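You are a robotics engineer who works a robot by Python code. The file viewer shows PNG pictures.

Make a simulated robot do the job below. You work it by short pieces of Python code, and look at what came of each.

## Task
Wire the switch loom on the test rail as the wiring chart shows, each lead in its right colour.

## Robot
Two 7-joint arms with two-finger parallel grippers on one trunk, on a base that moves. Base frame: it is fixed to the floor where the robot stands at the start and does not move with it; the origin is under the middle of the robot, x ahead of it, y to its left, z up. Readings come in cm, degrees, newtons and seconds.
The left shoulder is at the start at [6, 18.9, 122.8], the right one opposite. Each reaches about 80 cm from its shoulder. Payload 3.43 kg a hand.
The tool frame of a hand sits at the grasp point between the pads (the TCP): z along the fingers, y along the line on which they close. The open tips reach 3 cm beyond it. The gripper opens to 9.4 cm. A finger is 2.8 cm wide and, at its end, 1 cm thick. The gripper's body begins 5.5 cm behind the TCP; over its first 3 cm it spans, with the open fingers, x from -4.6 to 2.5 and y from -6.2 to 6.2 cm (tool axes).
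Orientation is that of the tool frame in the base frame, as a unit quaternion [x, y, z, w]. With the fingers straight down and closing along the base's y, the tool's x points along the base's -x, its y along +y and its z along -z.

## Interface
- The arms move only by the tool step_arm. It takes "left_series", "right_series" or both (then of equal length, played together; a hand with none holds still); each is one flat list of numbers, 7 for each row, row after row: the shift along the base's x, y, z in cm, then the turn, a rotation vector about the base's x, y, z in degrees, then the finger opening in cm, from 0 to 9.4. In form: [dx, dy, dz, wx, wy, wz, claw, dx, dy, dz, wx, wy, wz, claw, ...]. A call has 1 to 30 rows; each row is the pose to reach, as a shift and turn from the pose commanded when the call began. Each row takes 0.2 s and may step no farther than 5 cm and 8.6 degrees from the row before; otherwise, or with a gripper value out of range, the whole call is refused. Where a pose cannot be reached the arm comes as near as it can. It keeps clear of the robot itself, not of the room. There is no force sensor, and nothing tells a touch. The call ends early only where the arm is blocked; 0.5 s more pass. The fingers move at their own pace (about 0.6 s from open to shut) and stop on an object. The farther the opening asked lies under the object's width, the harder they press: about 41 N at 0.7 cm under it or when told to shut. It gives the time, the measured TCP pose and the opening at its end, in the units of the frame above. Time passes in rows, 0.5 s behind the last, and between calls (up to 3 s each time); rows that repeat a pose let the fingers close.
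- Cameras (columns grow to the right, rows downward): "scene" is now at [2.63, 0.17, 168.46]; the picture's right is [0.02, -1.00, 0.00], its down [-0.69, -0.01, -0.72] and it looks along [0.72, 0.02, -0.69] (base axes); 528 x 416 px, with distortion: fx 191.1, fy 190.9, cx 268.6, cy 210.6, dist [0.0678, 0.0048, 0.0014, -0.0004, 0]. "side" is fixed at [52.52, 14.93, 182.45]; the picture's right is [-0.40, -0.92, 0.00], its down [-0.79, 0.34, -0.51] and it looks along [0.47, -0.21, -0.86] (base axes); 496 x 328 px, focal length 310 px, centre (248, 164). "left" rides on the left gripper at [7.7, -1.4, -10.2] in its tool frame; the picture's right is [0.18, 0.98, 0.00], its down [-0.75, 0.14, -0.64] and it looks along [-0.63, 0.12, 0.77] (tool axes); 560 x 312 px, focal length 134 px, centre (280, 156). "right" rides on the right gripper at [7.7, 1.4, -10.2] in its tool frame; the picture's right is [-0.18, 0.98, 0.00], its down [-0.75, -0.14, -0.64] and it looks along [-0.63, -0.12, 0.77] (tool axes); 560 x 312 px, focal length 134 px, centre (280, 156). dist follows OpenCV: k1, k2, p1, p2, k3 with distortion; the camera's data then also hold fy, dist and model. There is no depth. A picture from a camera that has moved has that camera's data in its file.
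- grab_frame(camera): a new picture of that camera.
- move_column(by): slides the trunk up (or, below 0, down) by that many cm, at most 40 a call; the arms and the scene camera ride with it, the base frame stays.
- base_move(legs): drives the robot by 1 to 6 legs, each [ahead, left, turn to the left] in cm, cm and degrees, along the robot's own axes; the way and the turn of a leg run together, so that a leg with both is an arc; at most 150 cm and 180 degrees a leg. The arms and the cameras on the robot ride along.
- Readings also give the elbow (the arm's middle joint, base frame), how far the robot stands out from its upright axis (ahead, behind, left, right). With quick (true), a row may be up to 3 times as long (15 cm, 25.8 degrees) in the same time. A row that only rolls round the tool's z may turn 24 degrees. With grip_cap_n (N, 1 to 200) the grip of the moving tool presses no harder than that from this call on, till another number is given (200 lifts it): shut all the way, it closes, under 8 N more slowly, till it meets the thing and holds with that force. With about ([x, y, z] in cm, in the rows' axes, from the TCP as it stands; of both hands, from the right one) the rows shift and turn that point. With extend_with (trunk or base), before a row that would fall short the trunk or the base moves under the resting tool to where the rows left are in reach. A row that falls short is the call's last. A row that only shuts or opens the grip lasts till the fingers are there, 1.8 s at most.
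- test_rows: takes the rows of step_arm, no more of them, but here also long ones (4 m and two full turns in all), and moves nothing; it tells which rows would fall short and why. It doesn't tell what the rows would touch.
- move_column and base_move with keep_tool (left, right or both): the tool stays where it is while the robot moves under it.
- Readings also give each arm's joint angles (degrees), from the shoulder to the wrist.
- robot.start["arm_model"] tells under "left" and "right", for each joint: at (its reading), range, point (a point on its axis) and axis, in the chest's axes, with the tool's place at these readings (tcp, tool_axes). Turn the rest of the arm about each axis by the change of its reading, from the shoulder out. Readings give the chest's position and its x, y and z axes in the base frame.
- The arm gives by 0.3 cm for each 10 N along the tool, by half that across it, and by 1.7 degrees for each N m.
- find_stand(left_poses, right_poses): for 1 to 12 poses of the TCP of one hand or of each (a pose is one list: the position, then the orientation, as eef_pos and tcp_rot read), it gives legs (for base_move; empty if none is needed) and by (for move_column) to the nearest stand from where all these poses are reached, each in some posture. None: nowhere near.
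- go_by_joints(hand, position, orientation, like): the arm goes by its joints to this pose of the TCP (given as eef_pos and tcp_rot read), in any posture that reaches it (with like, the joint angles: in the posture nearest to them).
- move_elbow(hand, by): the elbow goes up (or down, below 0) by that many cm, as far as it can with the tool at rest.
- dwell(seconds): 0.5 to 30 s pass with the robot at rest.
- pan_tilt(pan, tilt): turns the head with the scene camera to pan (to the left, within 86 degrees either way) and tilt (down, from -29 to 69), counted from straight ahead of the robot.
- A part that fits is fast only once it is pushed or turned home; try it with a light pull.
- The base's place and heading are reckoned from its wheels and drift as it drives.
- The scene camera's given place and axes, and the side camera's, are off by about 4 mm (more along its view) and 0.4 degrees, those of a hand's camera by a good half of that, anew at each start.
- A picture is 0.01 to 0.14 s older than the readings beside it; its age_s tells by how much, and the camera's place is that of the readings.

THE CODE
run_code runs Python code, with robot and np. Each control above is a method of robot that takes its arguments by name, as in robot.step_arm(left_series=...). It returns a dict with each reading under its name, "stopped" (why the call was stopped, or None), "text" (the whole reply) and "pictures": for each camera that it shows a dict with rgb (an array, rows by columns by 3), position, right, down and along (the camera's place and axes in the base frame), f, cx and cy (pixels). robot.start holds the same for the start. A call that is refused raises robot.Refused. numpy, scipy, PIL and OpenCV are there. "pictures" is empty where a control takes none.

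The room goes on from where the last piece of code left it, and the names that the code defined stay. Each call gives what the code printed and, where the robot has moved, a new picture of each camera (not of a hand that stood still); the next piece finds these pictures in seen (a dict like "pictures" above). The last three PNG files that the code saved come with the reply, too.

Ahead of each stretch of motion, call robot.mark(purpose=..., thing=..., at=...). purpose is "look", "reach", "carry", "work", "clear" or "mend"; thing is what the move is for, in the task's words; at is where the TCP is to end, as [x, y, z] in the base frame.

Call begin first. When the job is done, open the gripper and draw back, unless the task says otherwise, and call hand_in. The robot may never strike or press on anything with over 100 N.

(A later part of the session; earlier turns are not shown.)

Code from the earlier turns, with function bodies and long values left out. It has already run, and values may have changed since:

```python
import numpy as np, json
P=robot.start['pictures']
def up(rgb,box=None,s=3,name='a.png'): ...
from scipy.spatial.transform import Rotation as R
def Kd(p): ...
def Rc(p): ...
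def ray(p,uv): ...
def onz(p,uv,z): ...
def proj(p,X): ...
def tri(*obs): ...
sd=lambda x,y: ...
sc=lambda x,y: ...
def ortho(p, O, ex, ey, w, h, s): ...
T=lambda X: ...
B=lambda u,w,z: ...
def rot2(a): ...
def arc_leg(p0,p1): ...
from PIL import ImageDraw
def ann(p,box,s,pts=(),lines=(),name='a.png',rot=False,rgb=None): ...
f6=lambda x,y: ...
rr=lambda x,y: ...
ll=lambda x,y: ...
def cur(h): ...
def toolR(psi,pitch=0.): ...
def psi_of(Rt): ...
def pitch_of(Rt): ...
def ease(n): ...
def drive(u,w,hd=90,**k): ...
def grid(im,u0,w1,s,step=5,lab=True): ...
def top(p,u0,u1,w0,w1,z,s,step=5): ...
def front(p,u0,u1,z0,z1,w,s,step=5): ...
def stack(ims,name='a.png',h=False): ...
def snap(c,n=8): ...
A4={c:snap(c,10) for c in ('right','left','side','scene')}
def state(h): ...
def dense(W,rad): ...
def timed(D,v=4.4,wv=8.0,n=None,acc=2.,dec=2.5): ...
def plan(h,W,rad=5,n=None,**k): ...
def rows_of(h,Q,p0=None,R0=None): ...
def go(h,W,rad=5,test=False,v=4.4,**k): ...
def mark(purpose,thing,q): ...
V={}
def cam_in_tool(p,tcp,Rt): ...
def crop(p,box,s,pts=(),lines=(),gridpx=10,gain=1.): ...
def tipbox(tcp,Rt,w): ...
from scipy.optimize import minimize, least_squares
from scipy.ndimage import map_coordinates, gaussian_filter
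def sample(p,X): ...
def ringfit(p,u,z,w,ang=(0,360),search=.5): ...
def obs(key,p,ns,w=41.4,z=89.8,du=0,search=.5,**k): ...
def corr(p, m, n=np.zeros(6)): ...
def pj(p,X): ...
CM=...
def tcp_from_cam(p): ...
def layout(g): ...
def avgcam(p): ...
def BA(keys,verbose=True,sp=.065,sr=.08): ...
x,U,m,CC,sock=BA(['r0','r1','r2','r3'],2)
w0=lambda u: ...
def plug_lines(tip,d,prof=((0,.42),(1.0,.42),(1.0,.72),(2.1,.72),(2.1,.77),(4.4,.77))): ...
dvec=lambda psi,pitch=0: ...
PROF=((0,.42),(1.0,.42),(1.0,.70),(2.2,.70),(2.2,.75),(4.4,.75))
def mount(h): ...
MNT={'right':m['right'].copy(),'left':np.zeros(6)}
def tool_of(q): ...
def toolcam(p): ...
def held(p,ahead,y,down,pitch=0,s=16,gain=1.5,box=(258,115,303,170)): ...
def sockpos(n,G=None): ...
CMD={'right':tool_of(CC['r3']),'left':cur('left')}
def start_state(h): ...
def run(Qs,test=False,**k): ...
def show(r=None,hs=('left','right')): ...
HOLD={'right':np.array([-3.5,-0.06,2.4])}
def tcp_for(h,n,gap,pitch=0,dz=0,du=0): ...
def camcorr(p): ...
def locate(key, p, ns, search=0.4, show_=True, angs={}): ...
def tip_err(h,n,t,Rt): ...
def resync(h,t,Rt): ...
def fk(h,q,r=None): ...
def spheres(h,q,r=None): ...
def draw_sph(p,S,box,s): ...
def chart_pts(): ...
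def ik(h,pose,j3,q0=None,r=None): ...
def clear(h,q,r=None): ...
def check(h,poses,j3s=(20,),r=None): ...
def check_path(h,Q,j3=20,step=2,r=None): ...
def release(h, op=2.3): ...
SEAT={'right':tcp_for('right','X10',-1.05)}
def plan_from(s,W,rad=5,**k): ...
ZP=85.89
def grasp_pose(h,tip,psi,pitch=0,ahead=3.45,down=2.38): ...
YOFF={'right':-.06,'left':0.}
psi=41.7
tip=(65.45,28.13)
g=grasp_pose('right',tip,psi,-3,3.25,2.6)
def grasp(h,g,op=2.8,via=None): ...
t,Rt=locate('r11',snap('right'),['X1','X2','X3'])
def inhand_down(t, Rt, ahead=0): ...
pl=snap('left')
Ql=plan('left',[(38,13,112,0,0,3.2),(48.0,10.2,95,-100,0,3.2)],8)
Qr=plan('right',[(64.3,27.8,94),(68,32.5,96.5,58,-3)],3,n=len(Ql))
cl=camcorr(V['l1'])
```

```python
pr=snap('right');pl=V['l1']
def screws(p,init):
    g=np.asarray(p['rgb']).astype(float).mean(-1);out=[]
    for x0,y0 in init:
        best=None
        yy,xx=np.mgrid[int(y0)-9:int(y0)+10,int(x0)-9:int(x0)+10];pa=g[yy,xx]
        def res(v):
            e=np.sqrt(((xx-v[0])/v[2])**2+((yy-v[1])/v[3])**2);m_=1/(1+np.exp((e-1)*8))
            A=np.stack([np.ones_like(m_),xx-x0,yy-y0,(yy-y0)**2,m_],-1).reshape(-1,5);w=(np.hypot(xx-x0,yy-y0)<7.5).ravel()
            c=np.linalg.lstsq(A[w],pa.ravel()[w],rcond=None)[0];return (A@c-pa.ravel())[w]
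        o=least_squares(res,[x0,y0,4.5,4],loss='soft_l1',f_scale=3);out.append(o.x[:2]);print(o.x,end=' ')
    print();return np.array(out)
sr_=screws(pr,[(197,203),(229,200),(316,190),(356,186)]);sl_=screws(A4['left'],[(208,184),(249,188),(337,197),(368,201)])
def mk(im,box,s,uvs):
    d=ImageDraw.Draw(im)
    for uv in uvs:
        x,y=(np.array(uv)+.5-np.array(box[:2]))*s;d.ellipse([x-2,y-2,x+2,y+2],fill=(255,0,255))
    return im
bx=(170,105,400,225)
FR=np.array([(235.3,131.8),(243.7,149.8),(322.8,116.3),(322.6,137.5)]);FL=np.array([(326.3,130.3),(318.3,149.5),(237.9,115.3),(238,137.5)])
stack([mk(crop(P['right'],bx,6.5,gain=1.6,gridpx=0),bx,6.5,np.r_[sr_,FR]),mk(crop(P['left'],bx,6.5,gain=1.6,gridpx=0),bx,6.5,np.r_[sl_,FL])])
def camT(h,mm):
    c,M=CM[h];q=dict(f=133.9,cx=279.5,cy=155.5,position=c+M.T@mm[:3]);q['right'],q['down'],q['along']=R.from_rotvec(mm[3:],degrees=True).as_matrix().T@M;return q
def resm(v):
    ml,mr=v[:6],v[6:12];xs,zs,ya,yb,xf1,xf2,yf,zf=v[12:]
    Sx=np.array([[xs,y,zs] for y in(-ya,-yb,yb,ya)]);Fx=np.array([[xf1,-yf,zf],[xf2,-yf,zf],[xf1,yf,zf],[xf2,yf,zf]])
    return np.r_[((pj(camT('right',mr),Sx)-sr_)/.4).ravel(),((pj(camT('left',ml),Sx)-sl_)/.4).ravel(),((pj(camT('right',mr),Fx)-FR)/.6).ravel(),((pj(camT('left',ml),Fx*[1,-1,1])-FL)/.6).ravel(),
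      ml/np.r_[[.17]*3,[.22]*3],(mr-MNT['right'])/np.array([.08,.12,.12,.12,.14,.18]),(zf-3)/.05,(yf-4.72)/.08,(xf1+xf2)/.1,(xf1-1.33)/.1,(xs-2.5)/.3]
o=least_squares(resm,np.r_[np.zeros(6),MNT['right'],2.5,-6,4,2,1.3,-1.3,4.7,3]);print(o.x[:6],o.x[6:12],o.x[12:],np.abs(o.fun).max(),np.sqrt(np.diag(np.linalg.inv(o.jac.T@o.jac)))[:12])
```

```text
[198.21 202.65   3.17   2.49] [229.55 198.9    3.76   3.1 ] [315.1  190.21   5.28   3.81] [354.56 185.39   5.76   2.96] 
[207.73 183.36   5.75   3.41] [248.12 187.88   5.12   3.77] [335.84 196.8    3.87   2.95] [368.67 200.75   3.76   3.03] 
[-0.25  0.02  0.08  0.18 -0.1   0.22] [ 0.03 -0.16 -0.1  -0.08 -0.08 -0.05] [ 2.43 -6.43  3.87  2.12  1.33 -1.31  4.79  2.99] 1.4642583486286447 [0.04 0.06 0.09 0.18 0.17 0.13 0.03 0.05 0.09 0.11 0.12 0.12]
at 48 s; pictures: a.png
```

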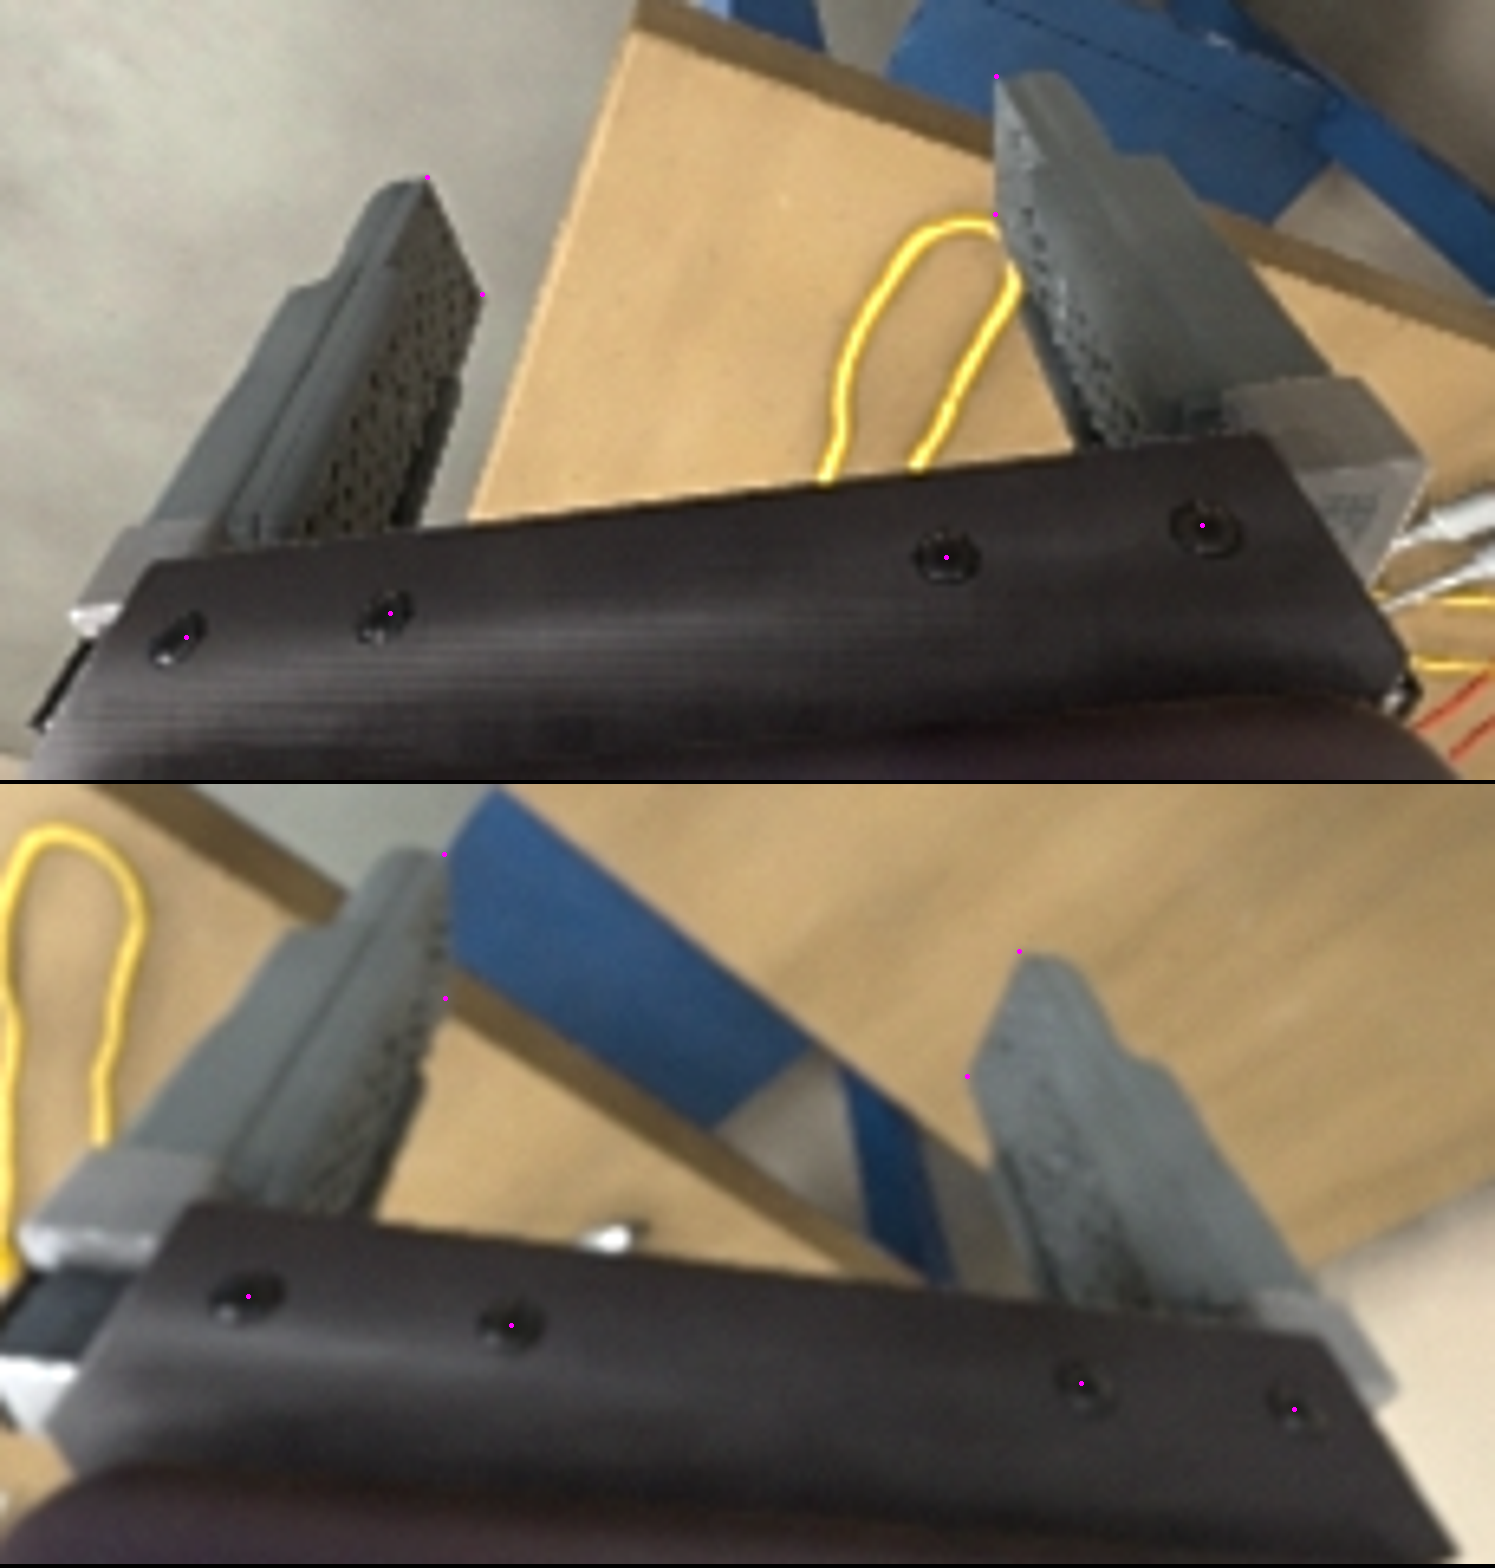

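```python
MNT['left']=o.x[:6].copy()
cl=camcorr(V['l1']);tl,Rl=tool_of(cl);print(T(tl),psi_of(Rl))
def render_plug(p,box,tip,d,prof,ss=3):
    # label image by ray casting coaxial cylinders; prof: list of (s0,s1,r)
    xs=(np.arange((box[2]-box[0])*ss)+.5)/ss-.5+box[0];ys=(np.arange((box[3]-box[1])*ss)+.5)/ss-.5+box[1]
    X,Y=np.meshgrid(xs,ys);v=np.stack([(X-p['cx'])/p['f'],(Y-p['cy'])/p['f'],np.ones_like(X)],-1)@Rc(p)
    o_=np.array(p['position'])-tip;a=-np.array(d);os_=o_@a;vs=v@a;op=o_-os_*a;vp=v-vs[...,None]*a
    A=(vp*vp).sum(-1);Bq=vp@op;best=np.full(X.shape,1e9);lab=np.zeros(X.shape,int)
    for i,(s0,s1,r_) in enumerate(prof):
        disc=Bq*Bq-A*(op@op-r_*r_);ok=disc>0;sq=np.sqrt(np.maximum(disc,0));t0=(-Bq-sq)/A;t1=(-Bq+sq)/A
        ta=(s0-os_)/vs;tb=(s1-os_)/vs;lo=np.maximum(t0,np.minimum(ta,tb));hi=np.minimum(t1,np.maximum(ta,tb))
        hit=ok&(lo<hi)&(lo<best);best[hit]=lo[hit];lab[hit]=i+1
    return lab
def parts(rb=.75,L=4.4): return [(0,1.0,.42),(1.0,2.2,rb-.05),(2.2,L,rb),(L,L+.5,.42),(L+.5,L+1.1,.33)]
def fit_plug(p,tip,psi,z=None,rb=.75,free_r=False,blur=.7):
    z=z or ZP;d=dvec(psi);X=B(tip[0],tip[1],z)
    uv=proj(p,np.array([X+d*.6,X-d*5.6]));sc_=p['f']/((X-p['position'])@p['along']);m_=int(1.6*sc_+2)
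    box=(max(0,int(uv[:,0].min())-m_),max(0,int(uv[:,1].min())-m_),min(560,int(uv[:,0].max())+m_),min(312,int(uv[:,1].max())+m_))
    I=np.asarray(p['rgb']).astype(float)[box[1]:box[3],box[0]:box[2]]+6;S=I.sum(-1)
    F=np.stack([(I[...,0]-I[...,2])/S*3,(I[...,0]-I[...,1])/S*3,np.log(S)*.22],-1);H,W=S.shape
    wt=(render_plug(p,box,X+d*.5,d,[(0,5.9,rb+.5)],1)>0)
    def cost(v):
        lab=render_plug(p,box,B(v[0],v[1],z),dvec(v[2]*20),parts(v[3] if free_r else rb,v[4] if free_r else 4.4));lab[lab>3]=3
        M=np.stack([gaussian_filter((lab==k).reshape(H,3,W,3).mean((1,3)),blur) for k in range(4)],-1)[wt]
        c=np.linalg.lstsq(M,F[wt],rcond=None)[0];return np.sqrt(((M@c-F[wt])**2).sum(-1)+.003).mean()
    v0=np.array([tip[0],tip[1],psi/20]+([rb,4.4] if free_r else []))
    o=minimize(cost,v0,method='Nelder-Mead',options=dict(xatol=.004,fatol=1e-6,initial_simplex=np.vstack([v0,v0+.15*np.eye(len(v0))])))
    v=o.x;print('plug tip',v[:2],'psi %.1f'%(v[2]*20),v[3:],'cost %.3f'%o.fun);return v[:2],v[2]*20
def plug_ov(p,tip,psi,z=None,rb=.75): return plug_lines(B(tip[0],tip[1],z or ZP),dvec(psi),((0,.42),(1,rb-.05),(2.2,rb),(4.4,rb)))
def foot(g,op,z=None):
    Rt=toolR(g[3],g[4]);t=B(*g[:3]);return [np.array([t+Rt.apply([x,sg*y,2.4]) for x,y in [(1.4,op/2),(1.4,op/2+1),(-1.4,op/2+1),(-1.4,op/2),(1.4,op/2)]]) for sg in(1,-1)]
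fit_plug(CC['r1'],(55.9,32.4),8,free_r=True)
tipL,psiL=fit_plug(cl,(49.05,8.1),-117,free_r=True,blur=1.)
tipR,psiR=fit_plug(cl,(51.5,6.6),-101,blur=1.)
g=grasp_pose('left',tipL,psiL,0,3.4,2.4);lat=np.array([-np.sin(np.radians(psiL)),np.cos(np.radians(psiL)),0,0,0]);al=np.array([np.cos(np.radians(psiL)),np.sin(np.radians(psiL)),0,0,0])
g1=g-.25*lat+4.05*al
stack([crop(cl,(255,85,330,160),13,lines=plug_ov(cl,tipL,psiL)+plug_ov(cl,tipR,psiR)+foot(g1,2.2),gridpx=0,gain=1.2)])
```

```text
[48.14 10.19 95.07] -100.01781232820792
plug tip [55.86 32.48] psi 7.7 [0.73 4.47] cost 0.118
plug tip [48.57  8.06] psi -126.0 [1.18 5.56] cost 0.143
plug tip [51.25  6.86] psi -97.0 [] cost 0.161
at 48 s; pictures: a.png
```

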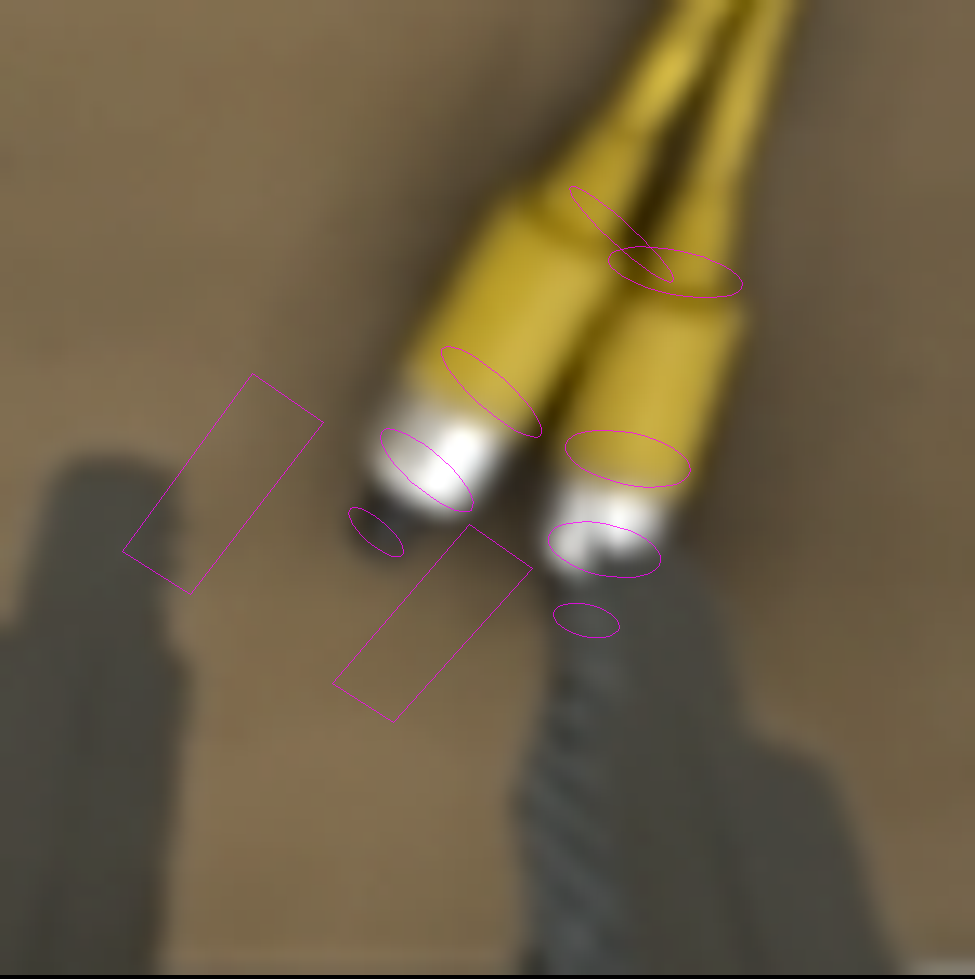

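```python
tipL,psiL=np.array((48.62,7.92)),-117.;tipR,psiR=np.array((51.1,6.72)),-101.5
g=grasp_pose('left',tipL,psiL,0,3.4,2.4);lat=np.array([-np.sin(np.radians(psiL)),np.cos(np.radians(psiL)),0,0,0]);al=np.array([np.cos(np.radians(psiL)),np.sin(np.radians(psiL)),0,0,0])
g1=g-.28*lat+4.2*al
t6,p6=fit_plug(cl,(32.9,17.6),12,free_r=True,blur=1.)
stack([crop(cl,(255,85,330,160),11,lines=plug_ov(cl,tipL,psiL)+plug_ov(cl,tipR,psiR)+foot(g1,2.2),gridpx=0,gain=1.2),crop(cl,(95,25,170,80),9,lines=plug_ov(cl,t6,p6),gridpx=0)],h=True)
print(g,g1);check('left',[g,g1],(60,))
```

```text
plug tip [33.37 17.36] psi 12.7 [0.72 4.23] cost 0.109
[  50.16   10.95   88.29 -117.      0.  ] [  48.01    7.33   88.29 -117.      0.  ]
[  50.16   10.95   88.29 -117.      0.  ] q [ -38.   35.   60.   91.   -0.   -7. -169.] err 0.00 chart clearance 3.7 (20)
[  48.01    7.33   88.29 -117.      0.  ] q [ -39.   36.   60.  100.   -0.  -16. -168.] err 0.00 chart clearance 6.9 (23)
at 48 s; pictures: a.png
```

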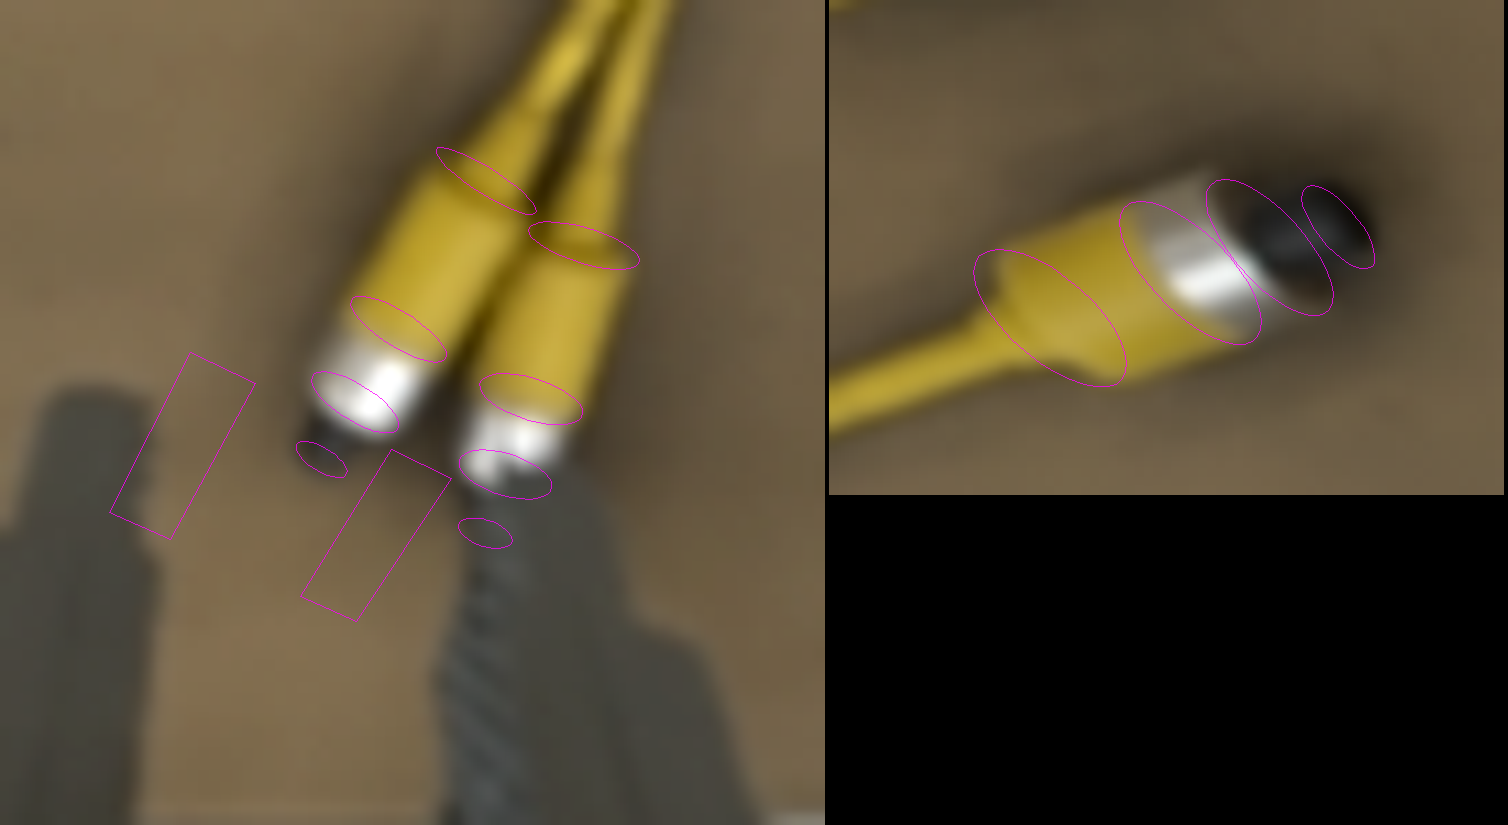

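```python
CMD['left']=(tl,CMD['left'][1])
g1=g-.22*lat+4.25*al;g2=g-.22*lat;g1[3]=g2[3]=-116
Qa=plan('left',[(g1[0],g1[1],91,g1[3],0,2.2),(*g1,2.2),(*g2,2.2)],[1.5,.4],v=1.6)
print(len(Qa));run({'left':Qa},test=True)
mark('reach','yellow lead, first plug',g2)
run({'left':Qa})
V['l2']=snap('left');cl=camcorr(V['l2'])
stack([top(cl,42,58,3,19,ZP,40,1),crop(cl,(240,85,330,170),8,gridpx=0,gain=1.3)],h=True)
```

```text
10
TEST every row is in reach
cmd left [  49.97   11.05   88.29 -116.      0.      2.2 ] read-cmd [-0.01 -0.15 -0.01]
left [49.96 10.9  88.28] psi -116.2 pitch 0.4 roll 0.1 w 2.17 q [-37.4, 24.9, 76.2, 79.3, -20.3, -0.1, -148.4] elbow [ 48.09   8.52 136.1 ]
t 50.6 base [ 53.84 -14.79 127.93] hd 90.0 stopped None []
at 51 s; pictures: scene, left, side, a.png
```

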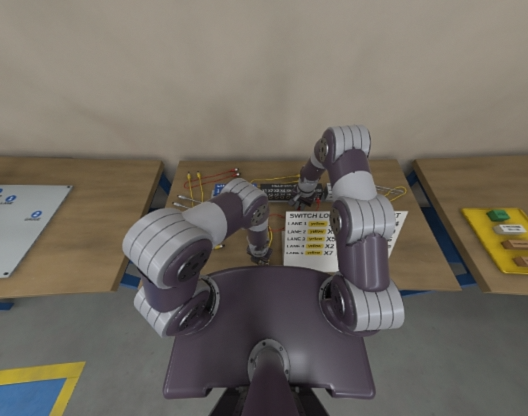

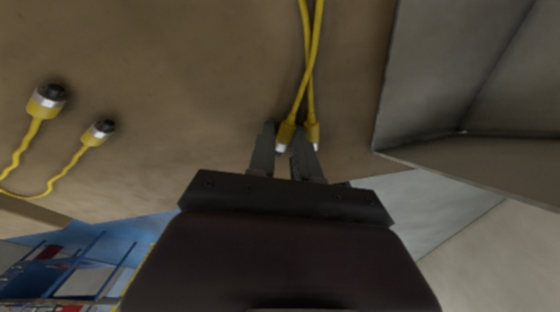

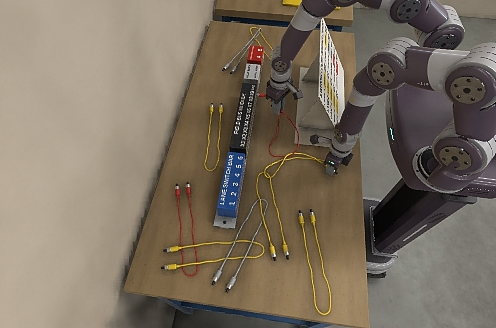

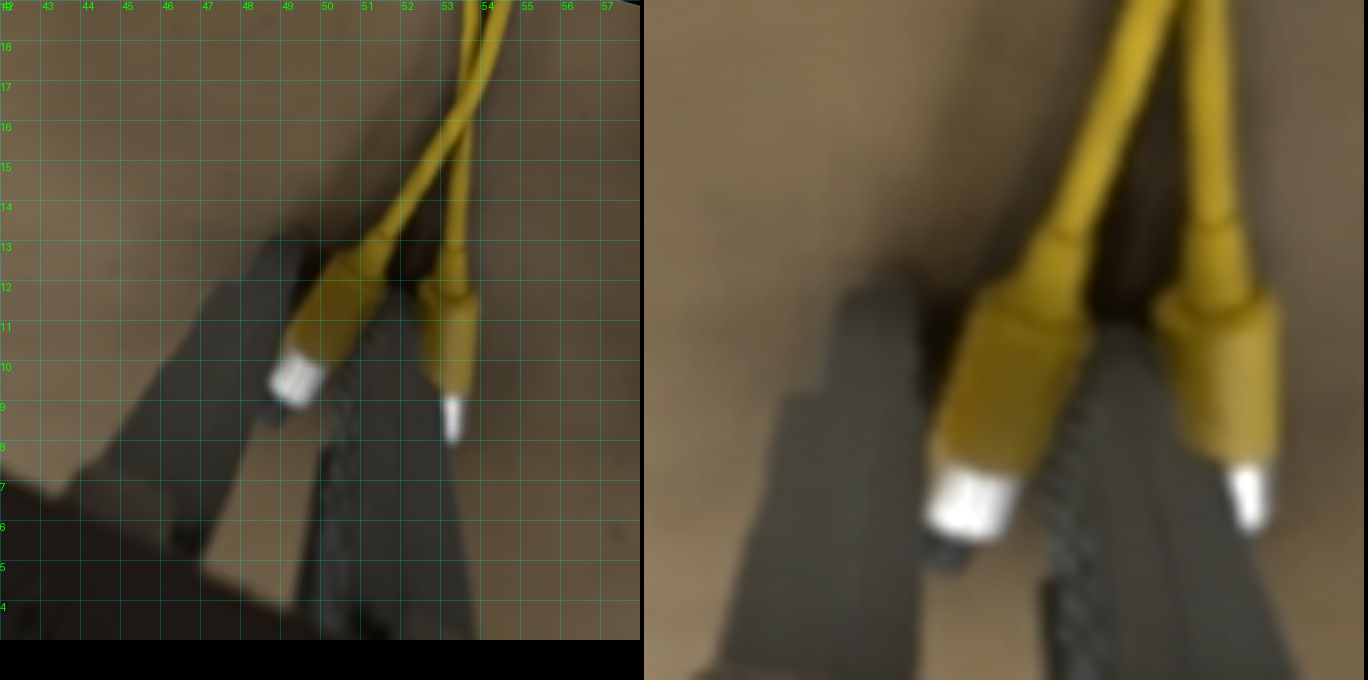

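```python
g3=g2+.15*lat-.9*al;g3[3]=-117
Q=np.array([np.r_[(g2+g3)/2,2.2],np.r_[g3,2.2],np.r_[g3,2.2],np.r_[g3,0]])
run({'left':Q})
V['l3']=snap('left');cl=camcorr(V['l3']);tl,Rl=tool_of(cl);print(T(tl),psi_of(Rl),pitch_of(Rl))
def held(p,ahead,y,down,pitch=0,s=16,gain=1.5,box=None):
    box=box or ((258,115,303,170) if p['cam']=='right' else (259,113,304,168))
    a=np.radians(pitch);return crop(toolcam(p),box,s,lines=plug_lines(np.array([ahead,y,-down]),[np.cos(a),0,np.sin(a)],PROF),gridpx=0,gain=gain)
stack([held(V['l3'],3.3,0,2.4),held(V['r2'],3.5,-.06,2.4)],h=True)
```

```text
cmd left [  50.51   11.78   88.29 -117.      0.      0.  ] read-cmd [ 0.04 -0.04 -0.07]
left [50.55 11.75 88.22] psi -117.0 pitch 0.2 roll -0.3 w 1.36 q [-37.6, 26.2, 74.5, 78.8, -20.8, 0.7, -148.4] elbow [ 47.99   8.66 135.85]
t 52.0 base [ 53.84 -14.79 127.93] hd 90.0 stopped None []
[50.49 11.75 88.23] -116.96512687864609 0.0879018192263768
at 52 s; pictures: scene, left, side, a.png
```

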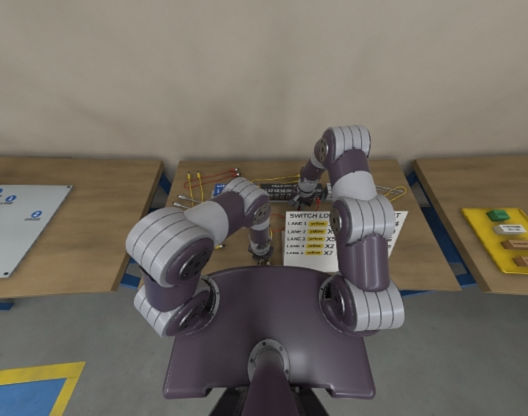

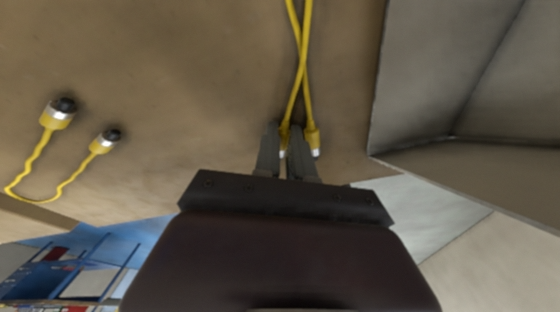

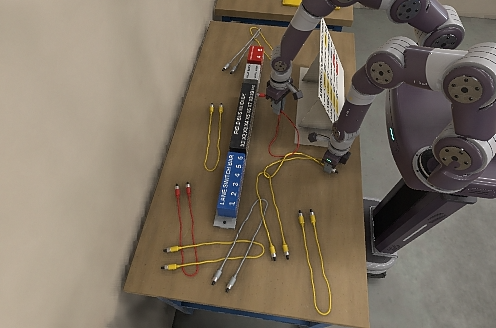

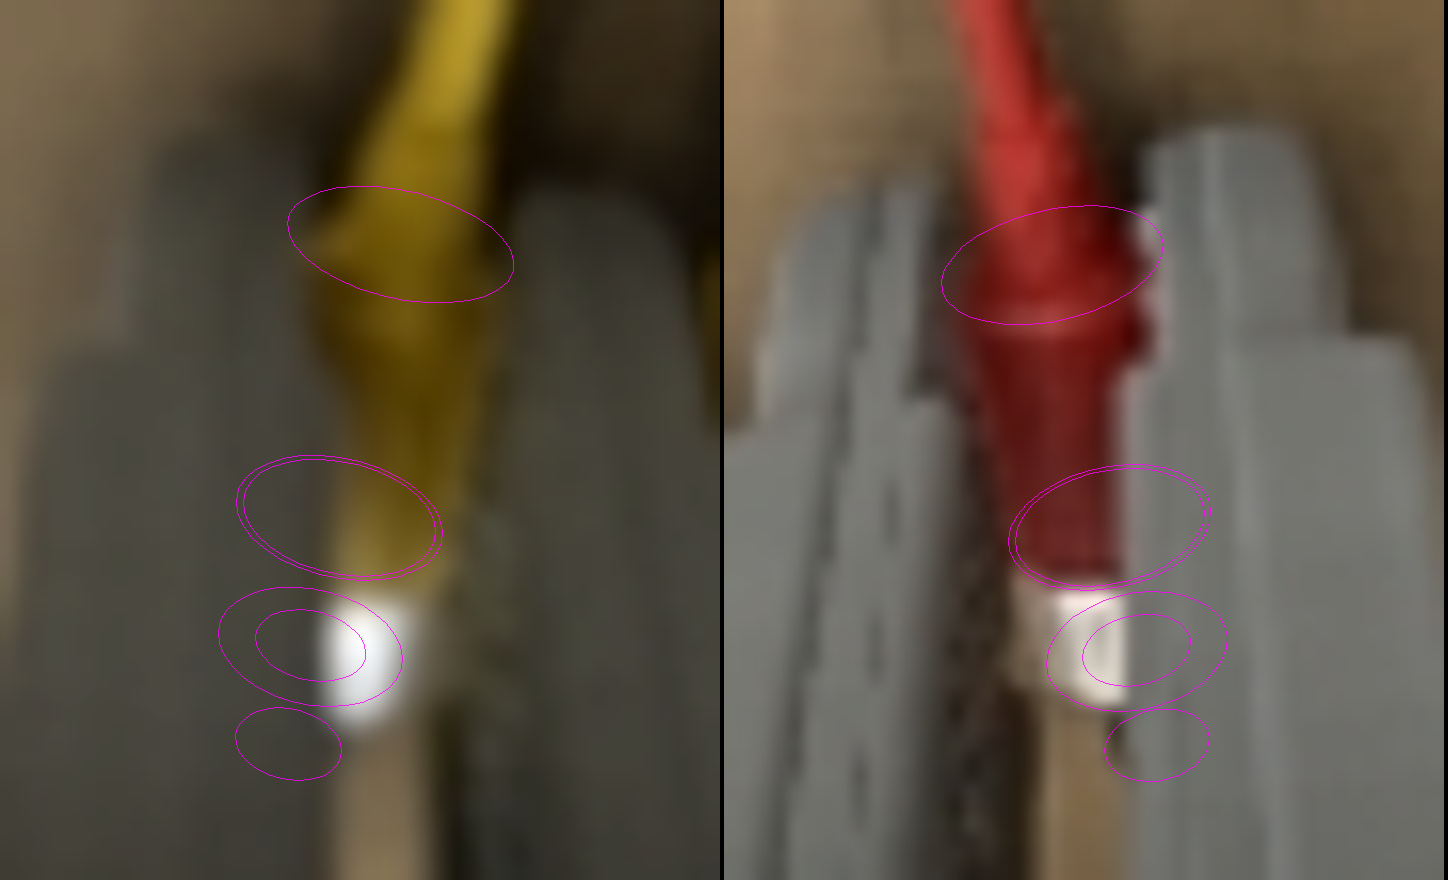

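```python
HOLD['left']=np.array([-3.52,.03,2.36]);CMD['left']=(tl,CMD['left'][1]);YOFF['left']=.03
PITCH={'right':-3.,'left':0.}
q=tcp_for('right','A',0.8,-3);print(q)
W=[(88,35.5,96.3,86,-3),q-[0,1.8,-1.2,0,0],q]
Q=plan('right',W,[5,1.5],v=3.2);check_path('right',Q,5,3)
run({'right':Q},test=True)
run({'right':np.array([np.r_[tcp_for('right','A',-1.7,-3),0]])},test=True)
```

```text
[96.34 38.14 92.07 90.45 -3.  ]
clear/err [(4.5, 23, 0.0), (4.8, 23, 0.0), (5.6, 23, 0.0), (7.6, 23, 0.0), (9.5, 4, 0.0)]
TEST every row is in reach
TEST right hand would fall short: row 1 (row 1: joint 6 at its end (1 is at the shoulder); short by 0.3 cm and 0.0 degrees; another posture of the arm reaches the last pose; with extend_with the robot looks for a place from which the rows are in reach)
at 52 s; pictures: scene, side
```

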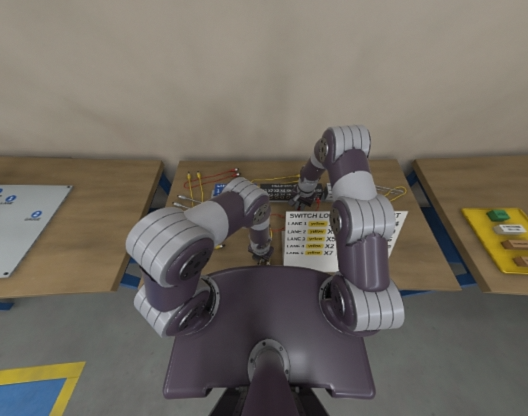

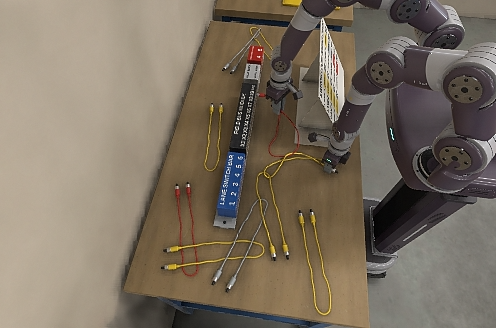

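```python
PITCH['right']=-1.3
q=tcp_for('right','A',0.8,PITCH['right'])
Q=plan('right',[(88,35.5,96.3,86,-2),q-[0,1.8,-1.2,0,0],q],[5,1.5],v=3.2)
tt=run({'right':np.vstack([Q,np.r_[tcp_for('right','A',-1.75,PITCH['right']),0]])},test=True)
if 'every row' in tt['text']:
    mark('carry','red lead to DOOR A',q);run({'right':Q})
    t,Rt=locate('r12',snap('right'),['X7','X8','X9','GAUGE','MARK','B'])
    print('tip-socket',tip_err('right','A',t,Rt))
    stack([held(V['r12'],3.23,-.06,2.36,3,s=9,box=(200,95,360,195))])
```

```text
TEST every row is in reach
cmd right [96.34 38.06 91.98 90.45 -1.3   0.  ] read-cmd [ 0.15  0.12 -0.23]
right [96.49 38.18 91.75] psi 90.2 pitch -1.2 roll -0.1 w 1.39 q [26.6, 80.1, 0.2, 56.9, -0.9, 43.7, -26.3] elbow [ 86.92  19.42 129.83]
t 54.9 base [ 53.84 -14.79 127.93] hd 90.0 stopped None []
   X7 [0.08 0.03] 0.56;   X8 [0.08 0.01] 0.49;   X9 [0.09 0.02] 0.60;   GAUGE [ 0.08 -0.02] 0.28;   MARK [ 0.08 -0.01] 0.25;   B [-0.55 -0.36] 0.96;
 r12 tool [96.33 38.21 91.77] psi 90.28 pitch -1.17 minus cmd [-0.01  0.14 -0.21] res 0.6
tip-socket [ 0.01 -0.65 -0.2 ]
at 55 s; pictures: scene, right, side, a.png
```

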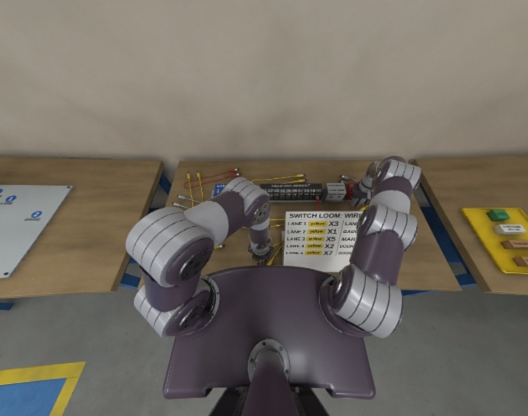

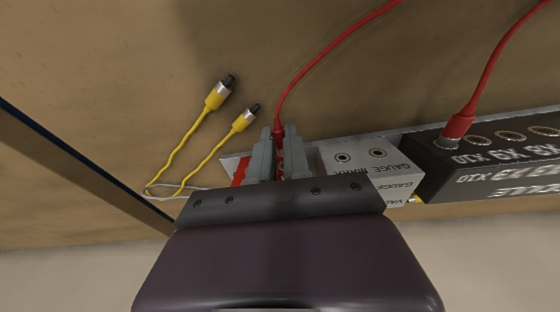

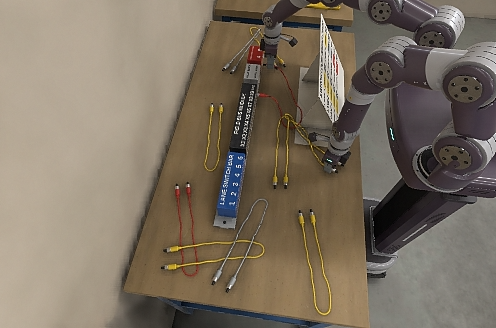

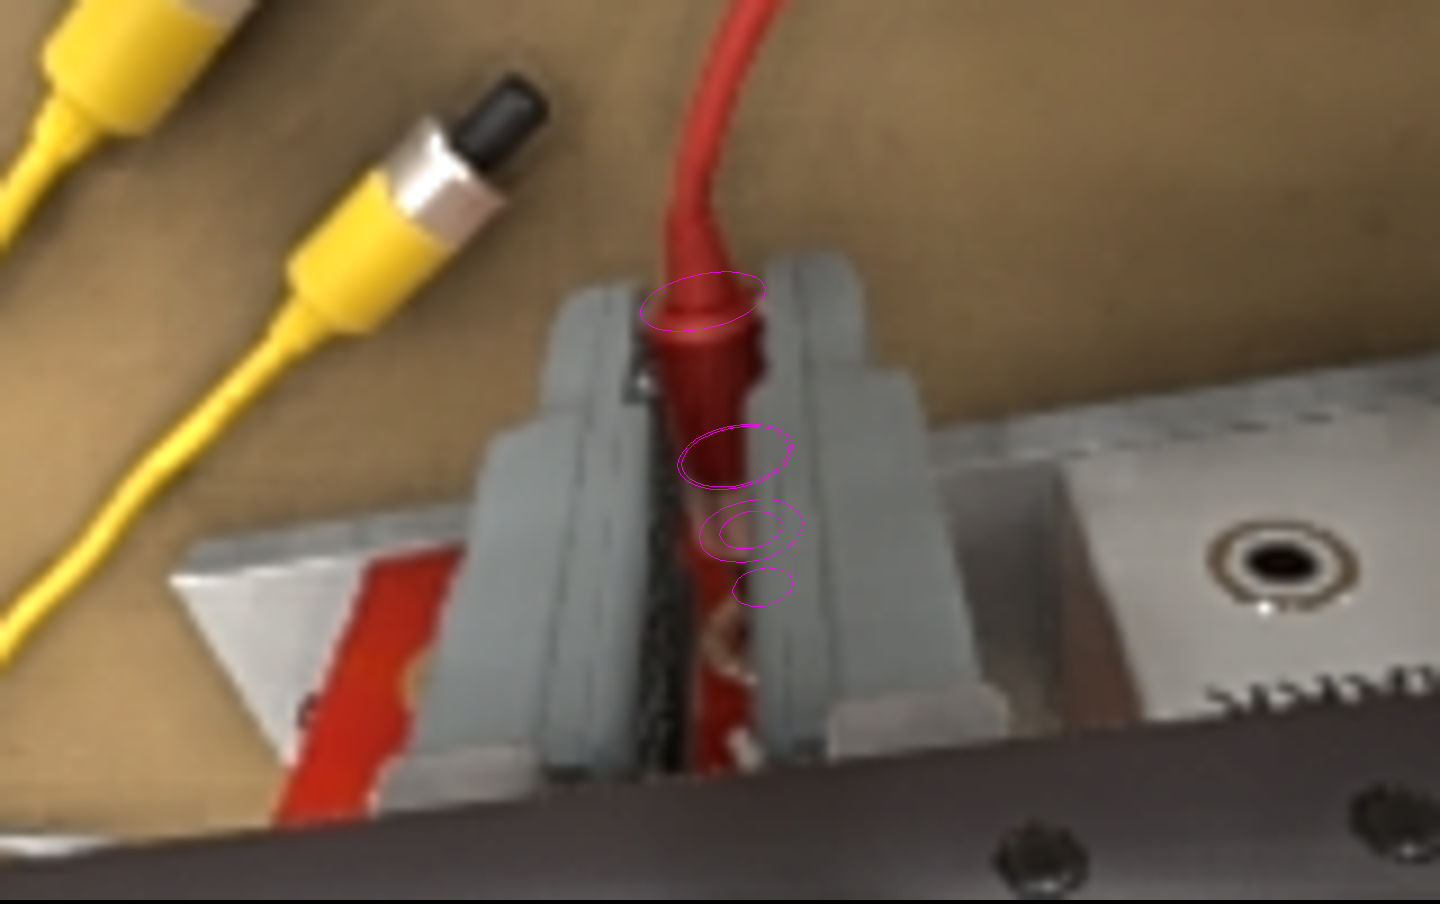

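```python
def insert(h,n,rings,key,thing,angs={}):
    pt=PITCH[h];mark('work',thing,tcp_for(h,n,-1.05,pt))
    row=lambda g:np.r_[tcp_for(h,n,g,pt),0]
    run({h:np.array([row(g) for g in (.45,.15,-.15,-.5,-.85)])})
    t,Rt=locate(key+'a',snap(h,6),rings,show_=False,angs=angs);e=tip_err(h,n,t,Rt);print('tip-socket',e)
    if e[1]<0.35: print('NOT ENTERED');return False
    run({h:np.array([row(g) for g in (-1.2,-1.5,-1.7,-1.7,-1.2,-.8)])})
    t,Rt=locate(key+'b',snap(h,6),rings,show_=False,angs=angs);e=tip_err(h,n,t,Rt);print('tip-socket after pull',e)
    SEAT[h]=tcp_for(h,n,-e[1],pt)
    return e
resync('right',t,Rt)
insert('right','A',['X7','X8','X9','GAUGE','MARK'],'r13','red plug into DOOR A')
sd5=snap('side');stack([top(sd5,35,100,0,45,ZP,22),held(V[list(V)[-1]],3.23,-.06,2.36,3,s=6,box=(200,95,440,195))])
```

```text
cmd right [96.33 39.71 91.98 90.45 -1.3   0.  ] read-cmd [ 0.24 -0.47 -0.07]
right [96.57 39.24 91.91] psi 90.1 pitch -1.5 roll -0.1 w 1.39 q [25.9, 83.3, -1.7, 51.9, -1.2, 47.8, -25.3] elbow [ 86.82  19.77 128.85]
t 56.2 base [ 53.85 -14.8  127.84] hd 90.0 stopped None []

 r13a tool [96.36 39.32 91.94] psi 90.08 pitch -1.46 minus cmd [ 0.03 -0.39 -0.04] res 1.1
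tip-socket [ 0.05  0.45 -0.05]
cmd right [96.33 39.66 91.98 90.45 -1.3   0.  ] read-cmd [ 0.29  0.22 -0.09]
right [96.62 39.88 91.89] psi 90.1 pitch -1.1 roll -0.3 w 1.39 q [25.8, 83.3, -1.8, 51.5, -1.0, 47.5, -25.3] elbow [ 86.89  19.93 128.68]
t 57.7 base [ 53.84 -14.77 127.96] hd 90.1 stopped None []

 r13b tool [96.36 39.87 91.95] psi 90.09 pitch -1.05 minus cmd [ 0.03  0.21 -0.02] res 0.4
tip-socket after pull [ 0.06  1.02 -0.01]
at 58 s; pictures: scene, right, side, a.png
```

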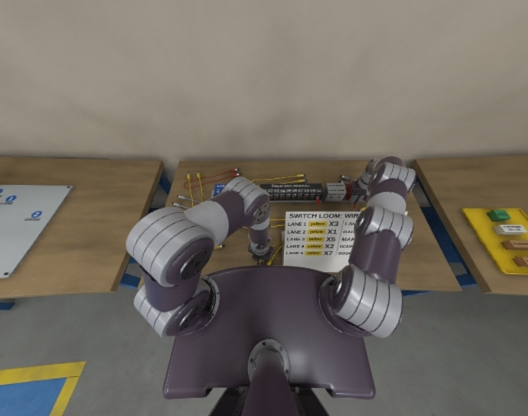

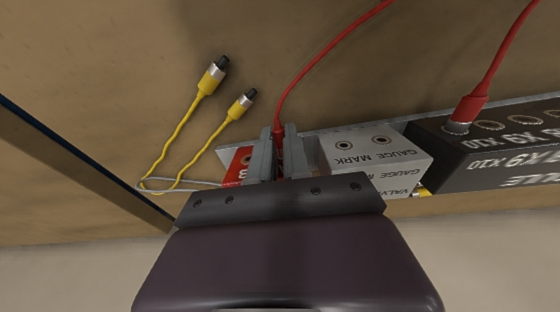

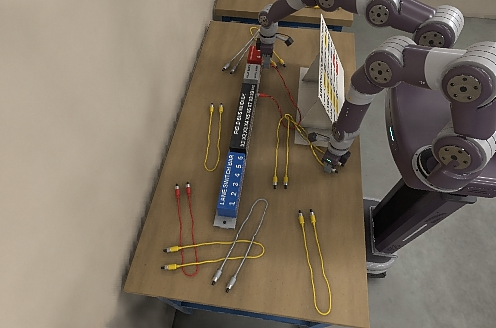

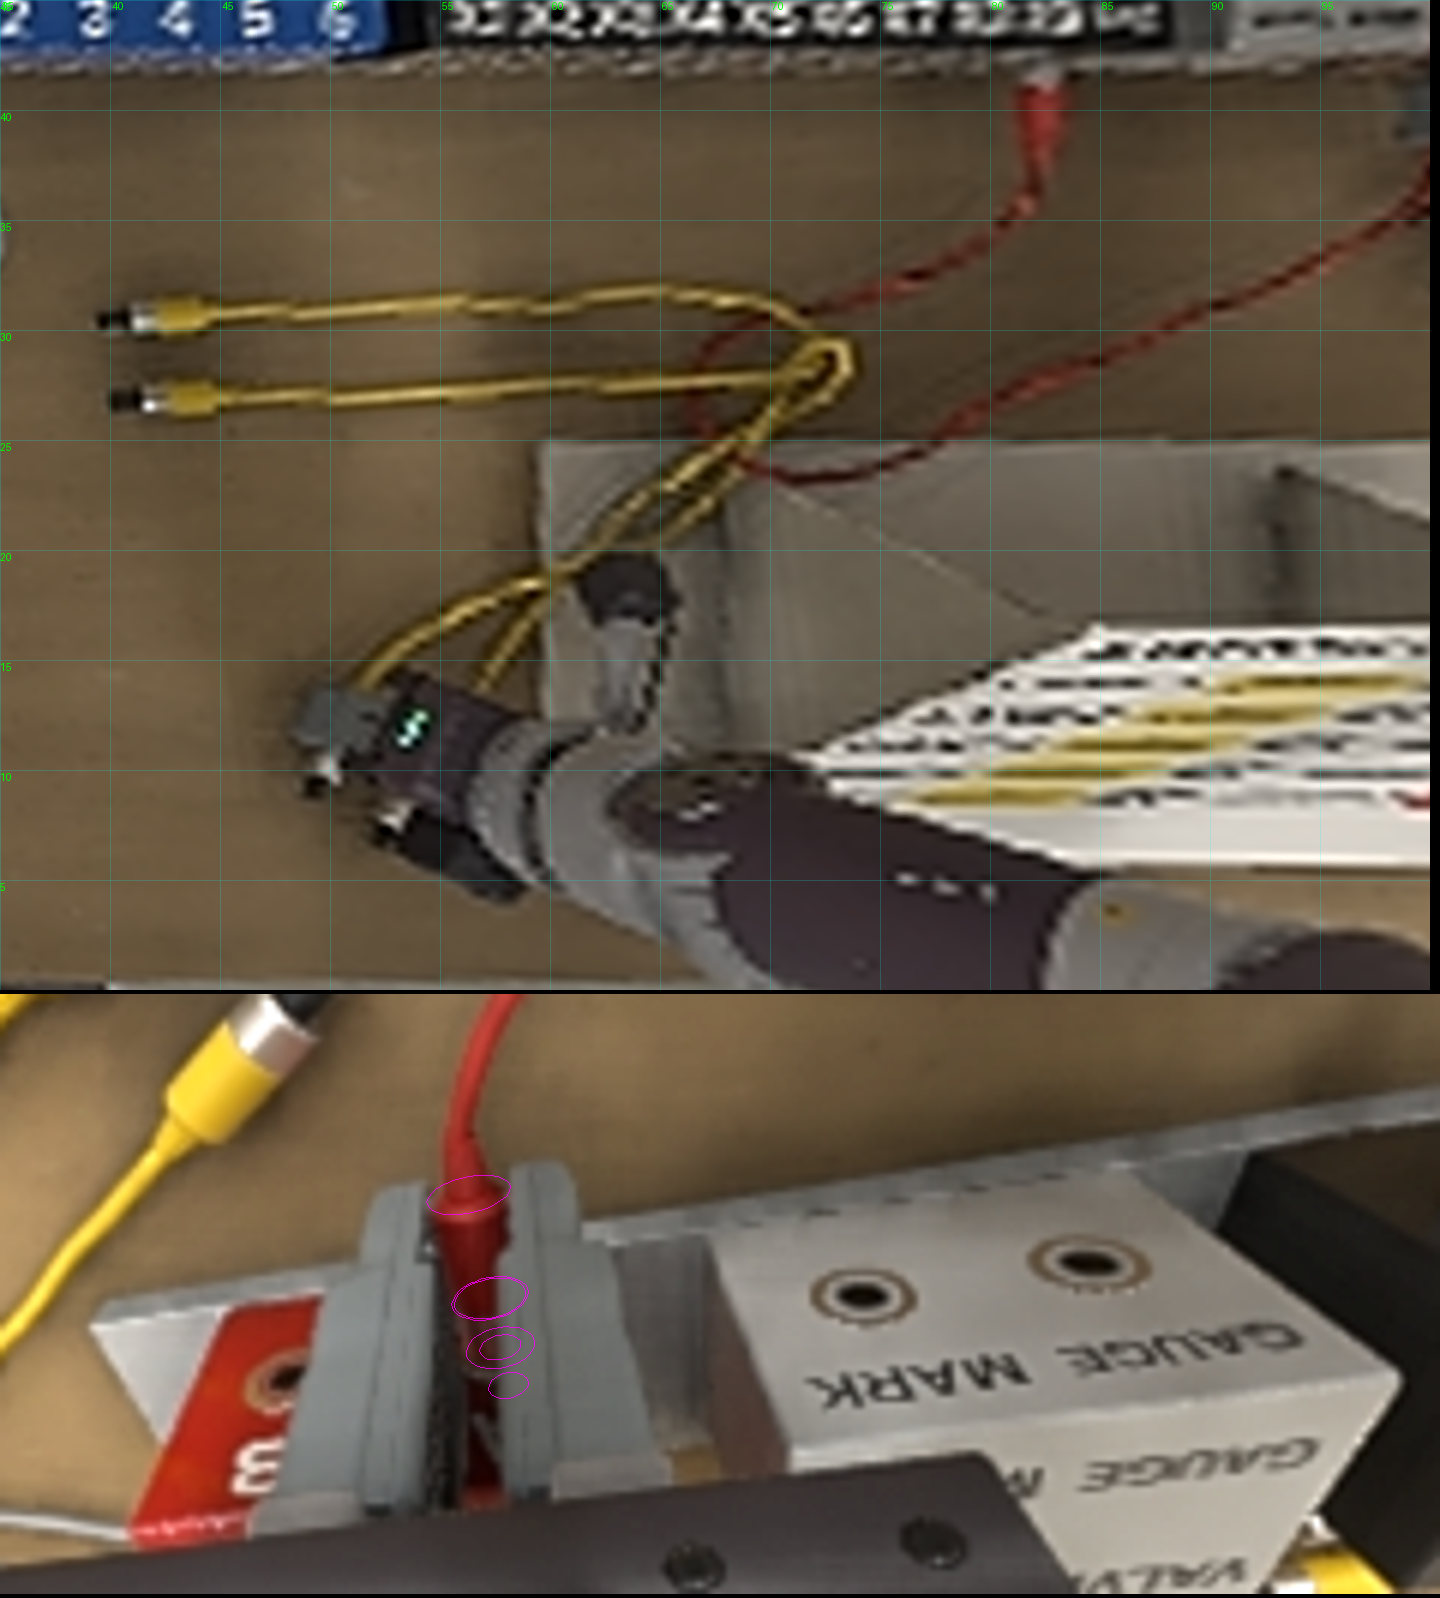

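```python
def let_go(h,thing,W,rad=(2.5,4),op=2.3,test=False):
    Q0=release(h,op);s=Q0[-1]
    Q=np.vstack([Q0,plan_from(s,[(s[0],s[1]-.4,s[2]+4.5)]+list(W),list(rad)[:len(W)] or 2)])
    check_path(h,Q[2:],15,3)
    mark('clear',thing,Q[-1]);return run({h:Q},test)
let_go('right','red plug in DOOR A',[(92,36,101,90,0,3)])
q=tcp_for('left','L6',1.0,0);print(q)
Q=plan('left',[(49.6,13.5,97,-112),(49,27,102,-10),(46,34,98,72),q-[0,1.3,-1,0,0],q],[4,6,3,1],v=3.5,wv=8.3) if False else timed(dense([start_state('left')]+[np.r_[w,0] for w in [(49.6,13.5,97,-112,0),(49,27,102,-10,0),(46,34,98,72,0),q-[0,1.3,-1,0,0],q]],[4,6,3,1]),v=3.8,wv=8.3)
print(len(Q));check_path('left',Q,40,3)
```

```text
clear/err [(9.8, 5, 0.0), (4.7, 23, 0.0), (4.3, 23, 0.0)]
cmd right [ 92.  36. 101.  90.   0.   3.] read-cmd [ 0.19 -0.14 -0.07]
right [ 92.19  35.86 100.93] psi 90.0 pitch 0.1 roll 0.1 w 2.98 q [23.6, 57.1, 5.6, 79.1, 0.2, 37.9, -23.9] elbow [ 84.3   17.77 140.59]
t 59.8 base [ 53.84 -14.79 127.88] hd 90.0 stopped None []
[45.53 37.12 91.9  90.45  0.  ]
29
clear/err [(3.3, 20, 0.0), (4.0, 20, 0.0), (3.8, 21, 0.0), (5.2, 21, 0.0), (6.2, 22, 0.0), (8.0, 22, 0.0), (8.9, 17, 0.0), (10.4, 17, 0.0), (13.2, 17, 0.0), (13.9, 23, 0.0), (14.4, 23, 0.0)]
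at 60 s; pictures: scene, right, side
```

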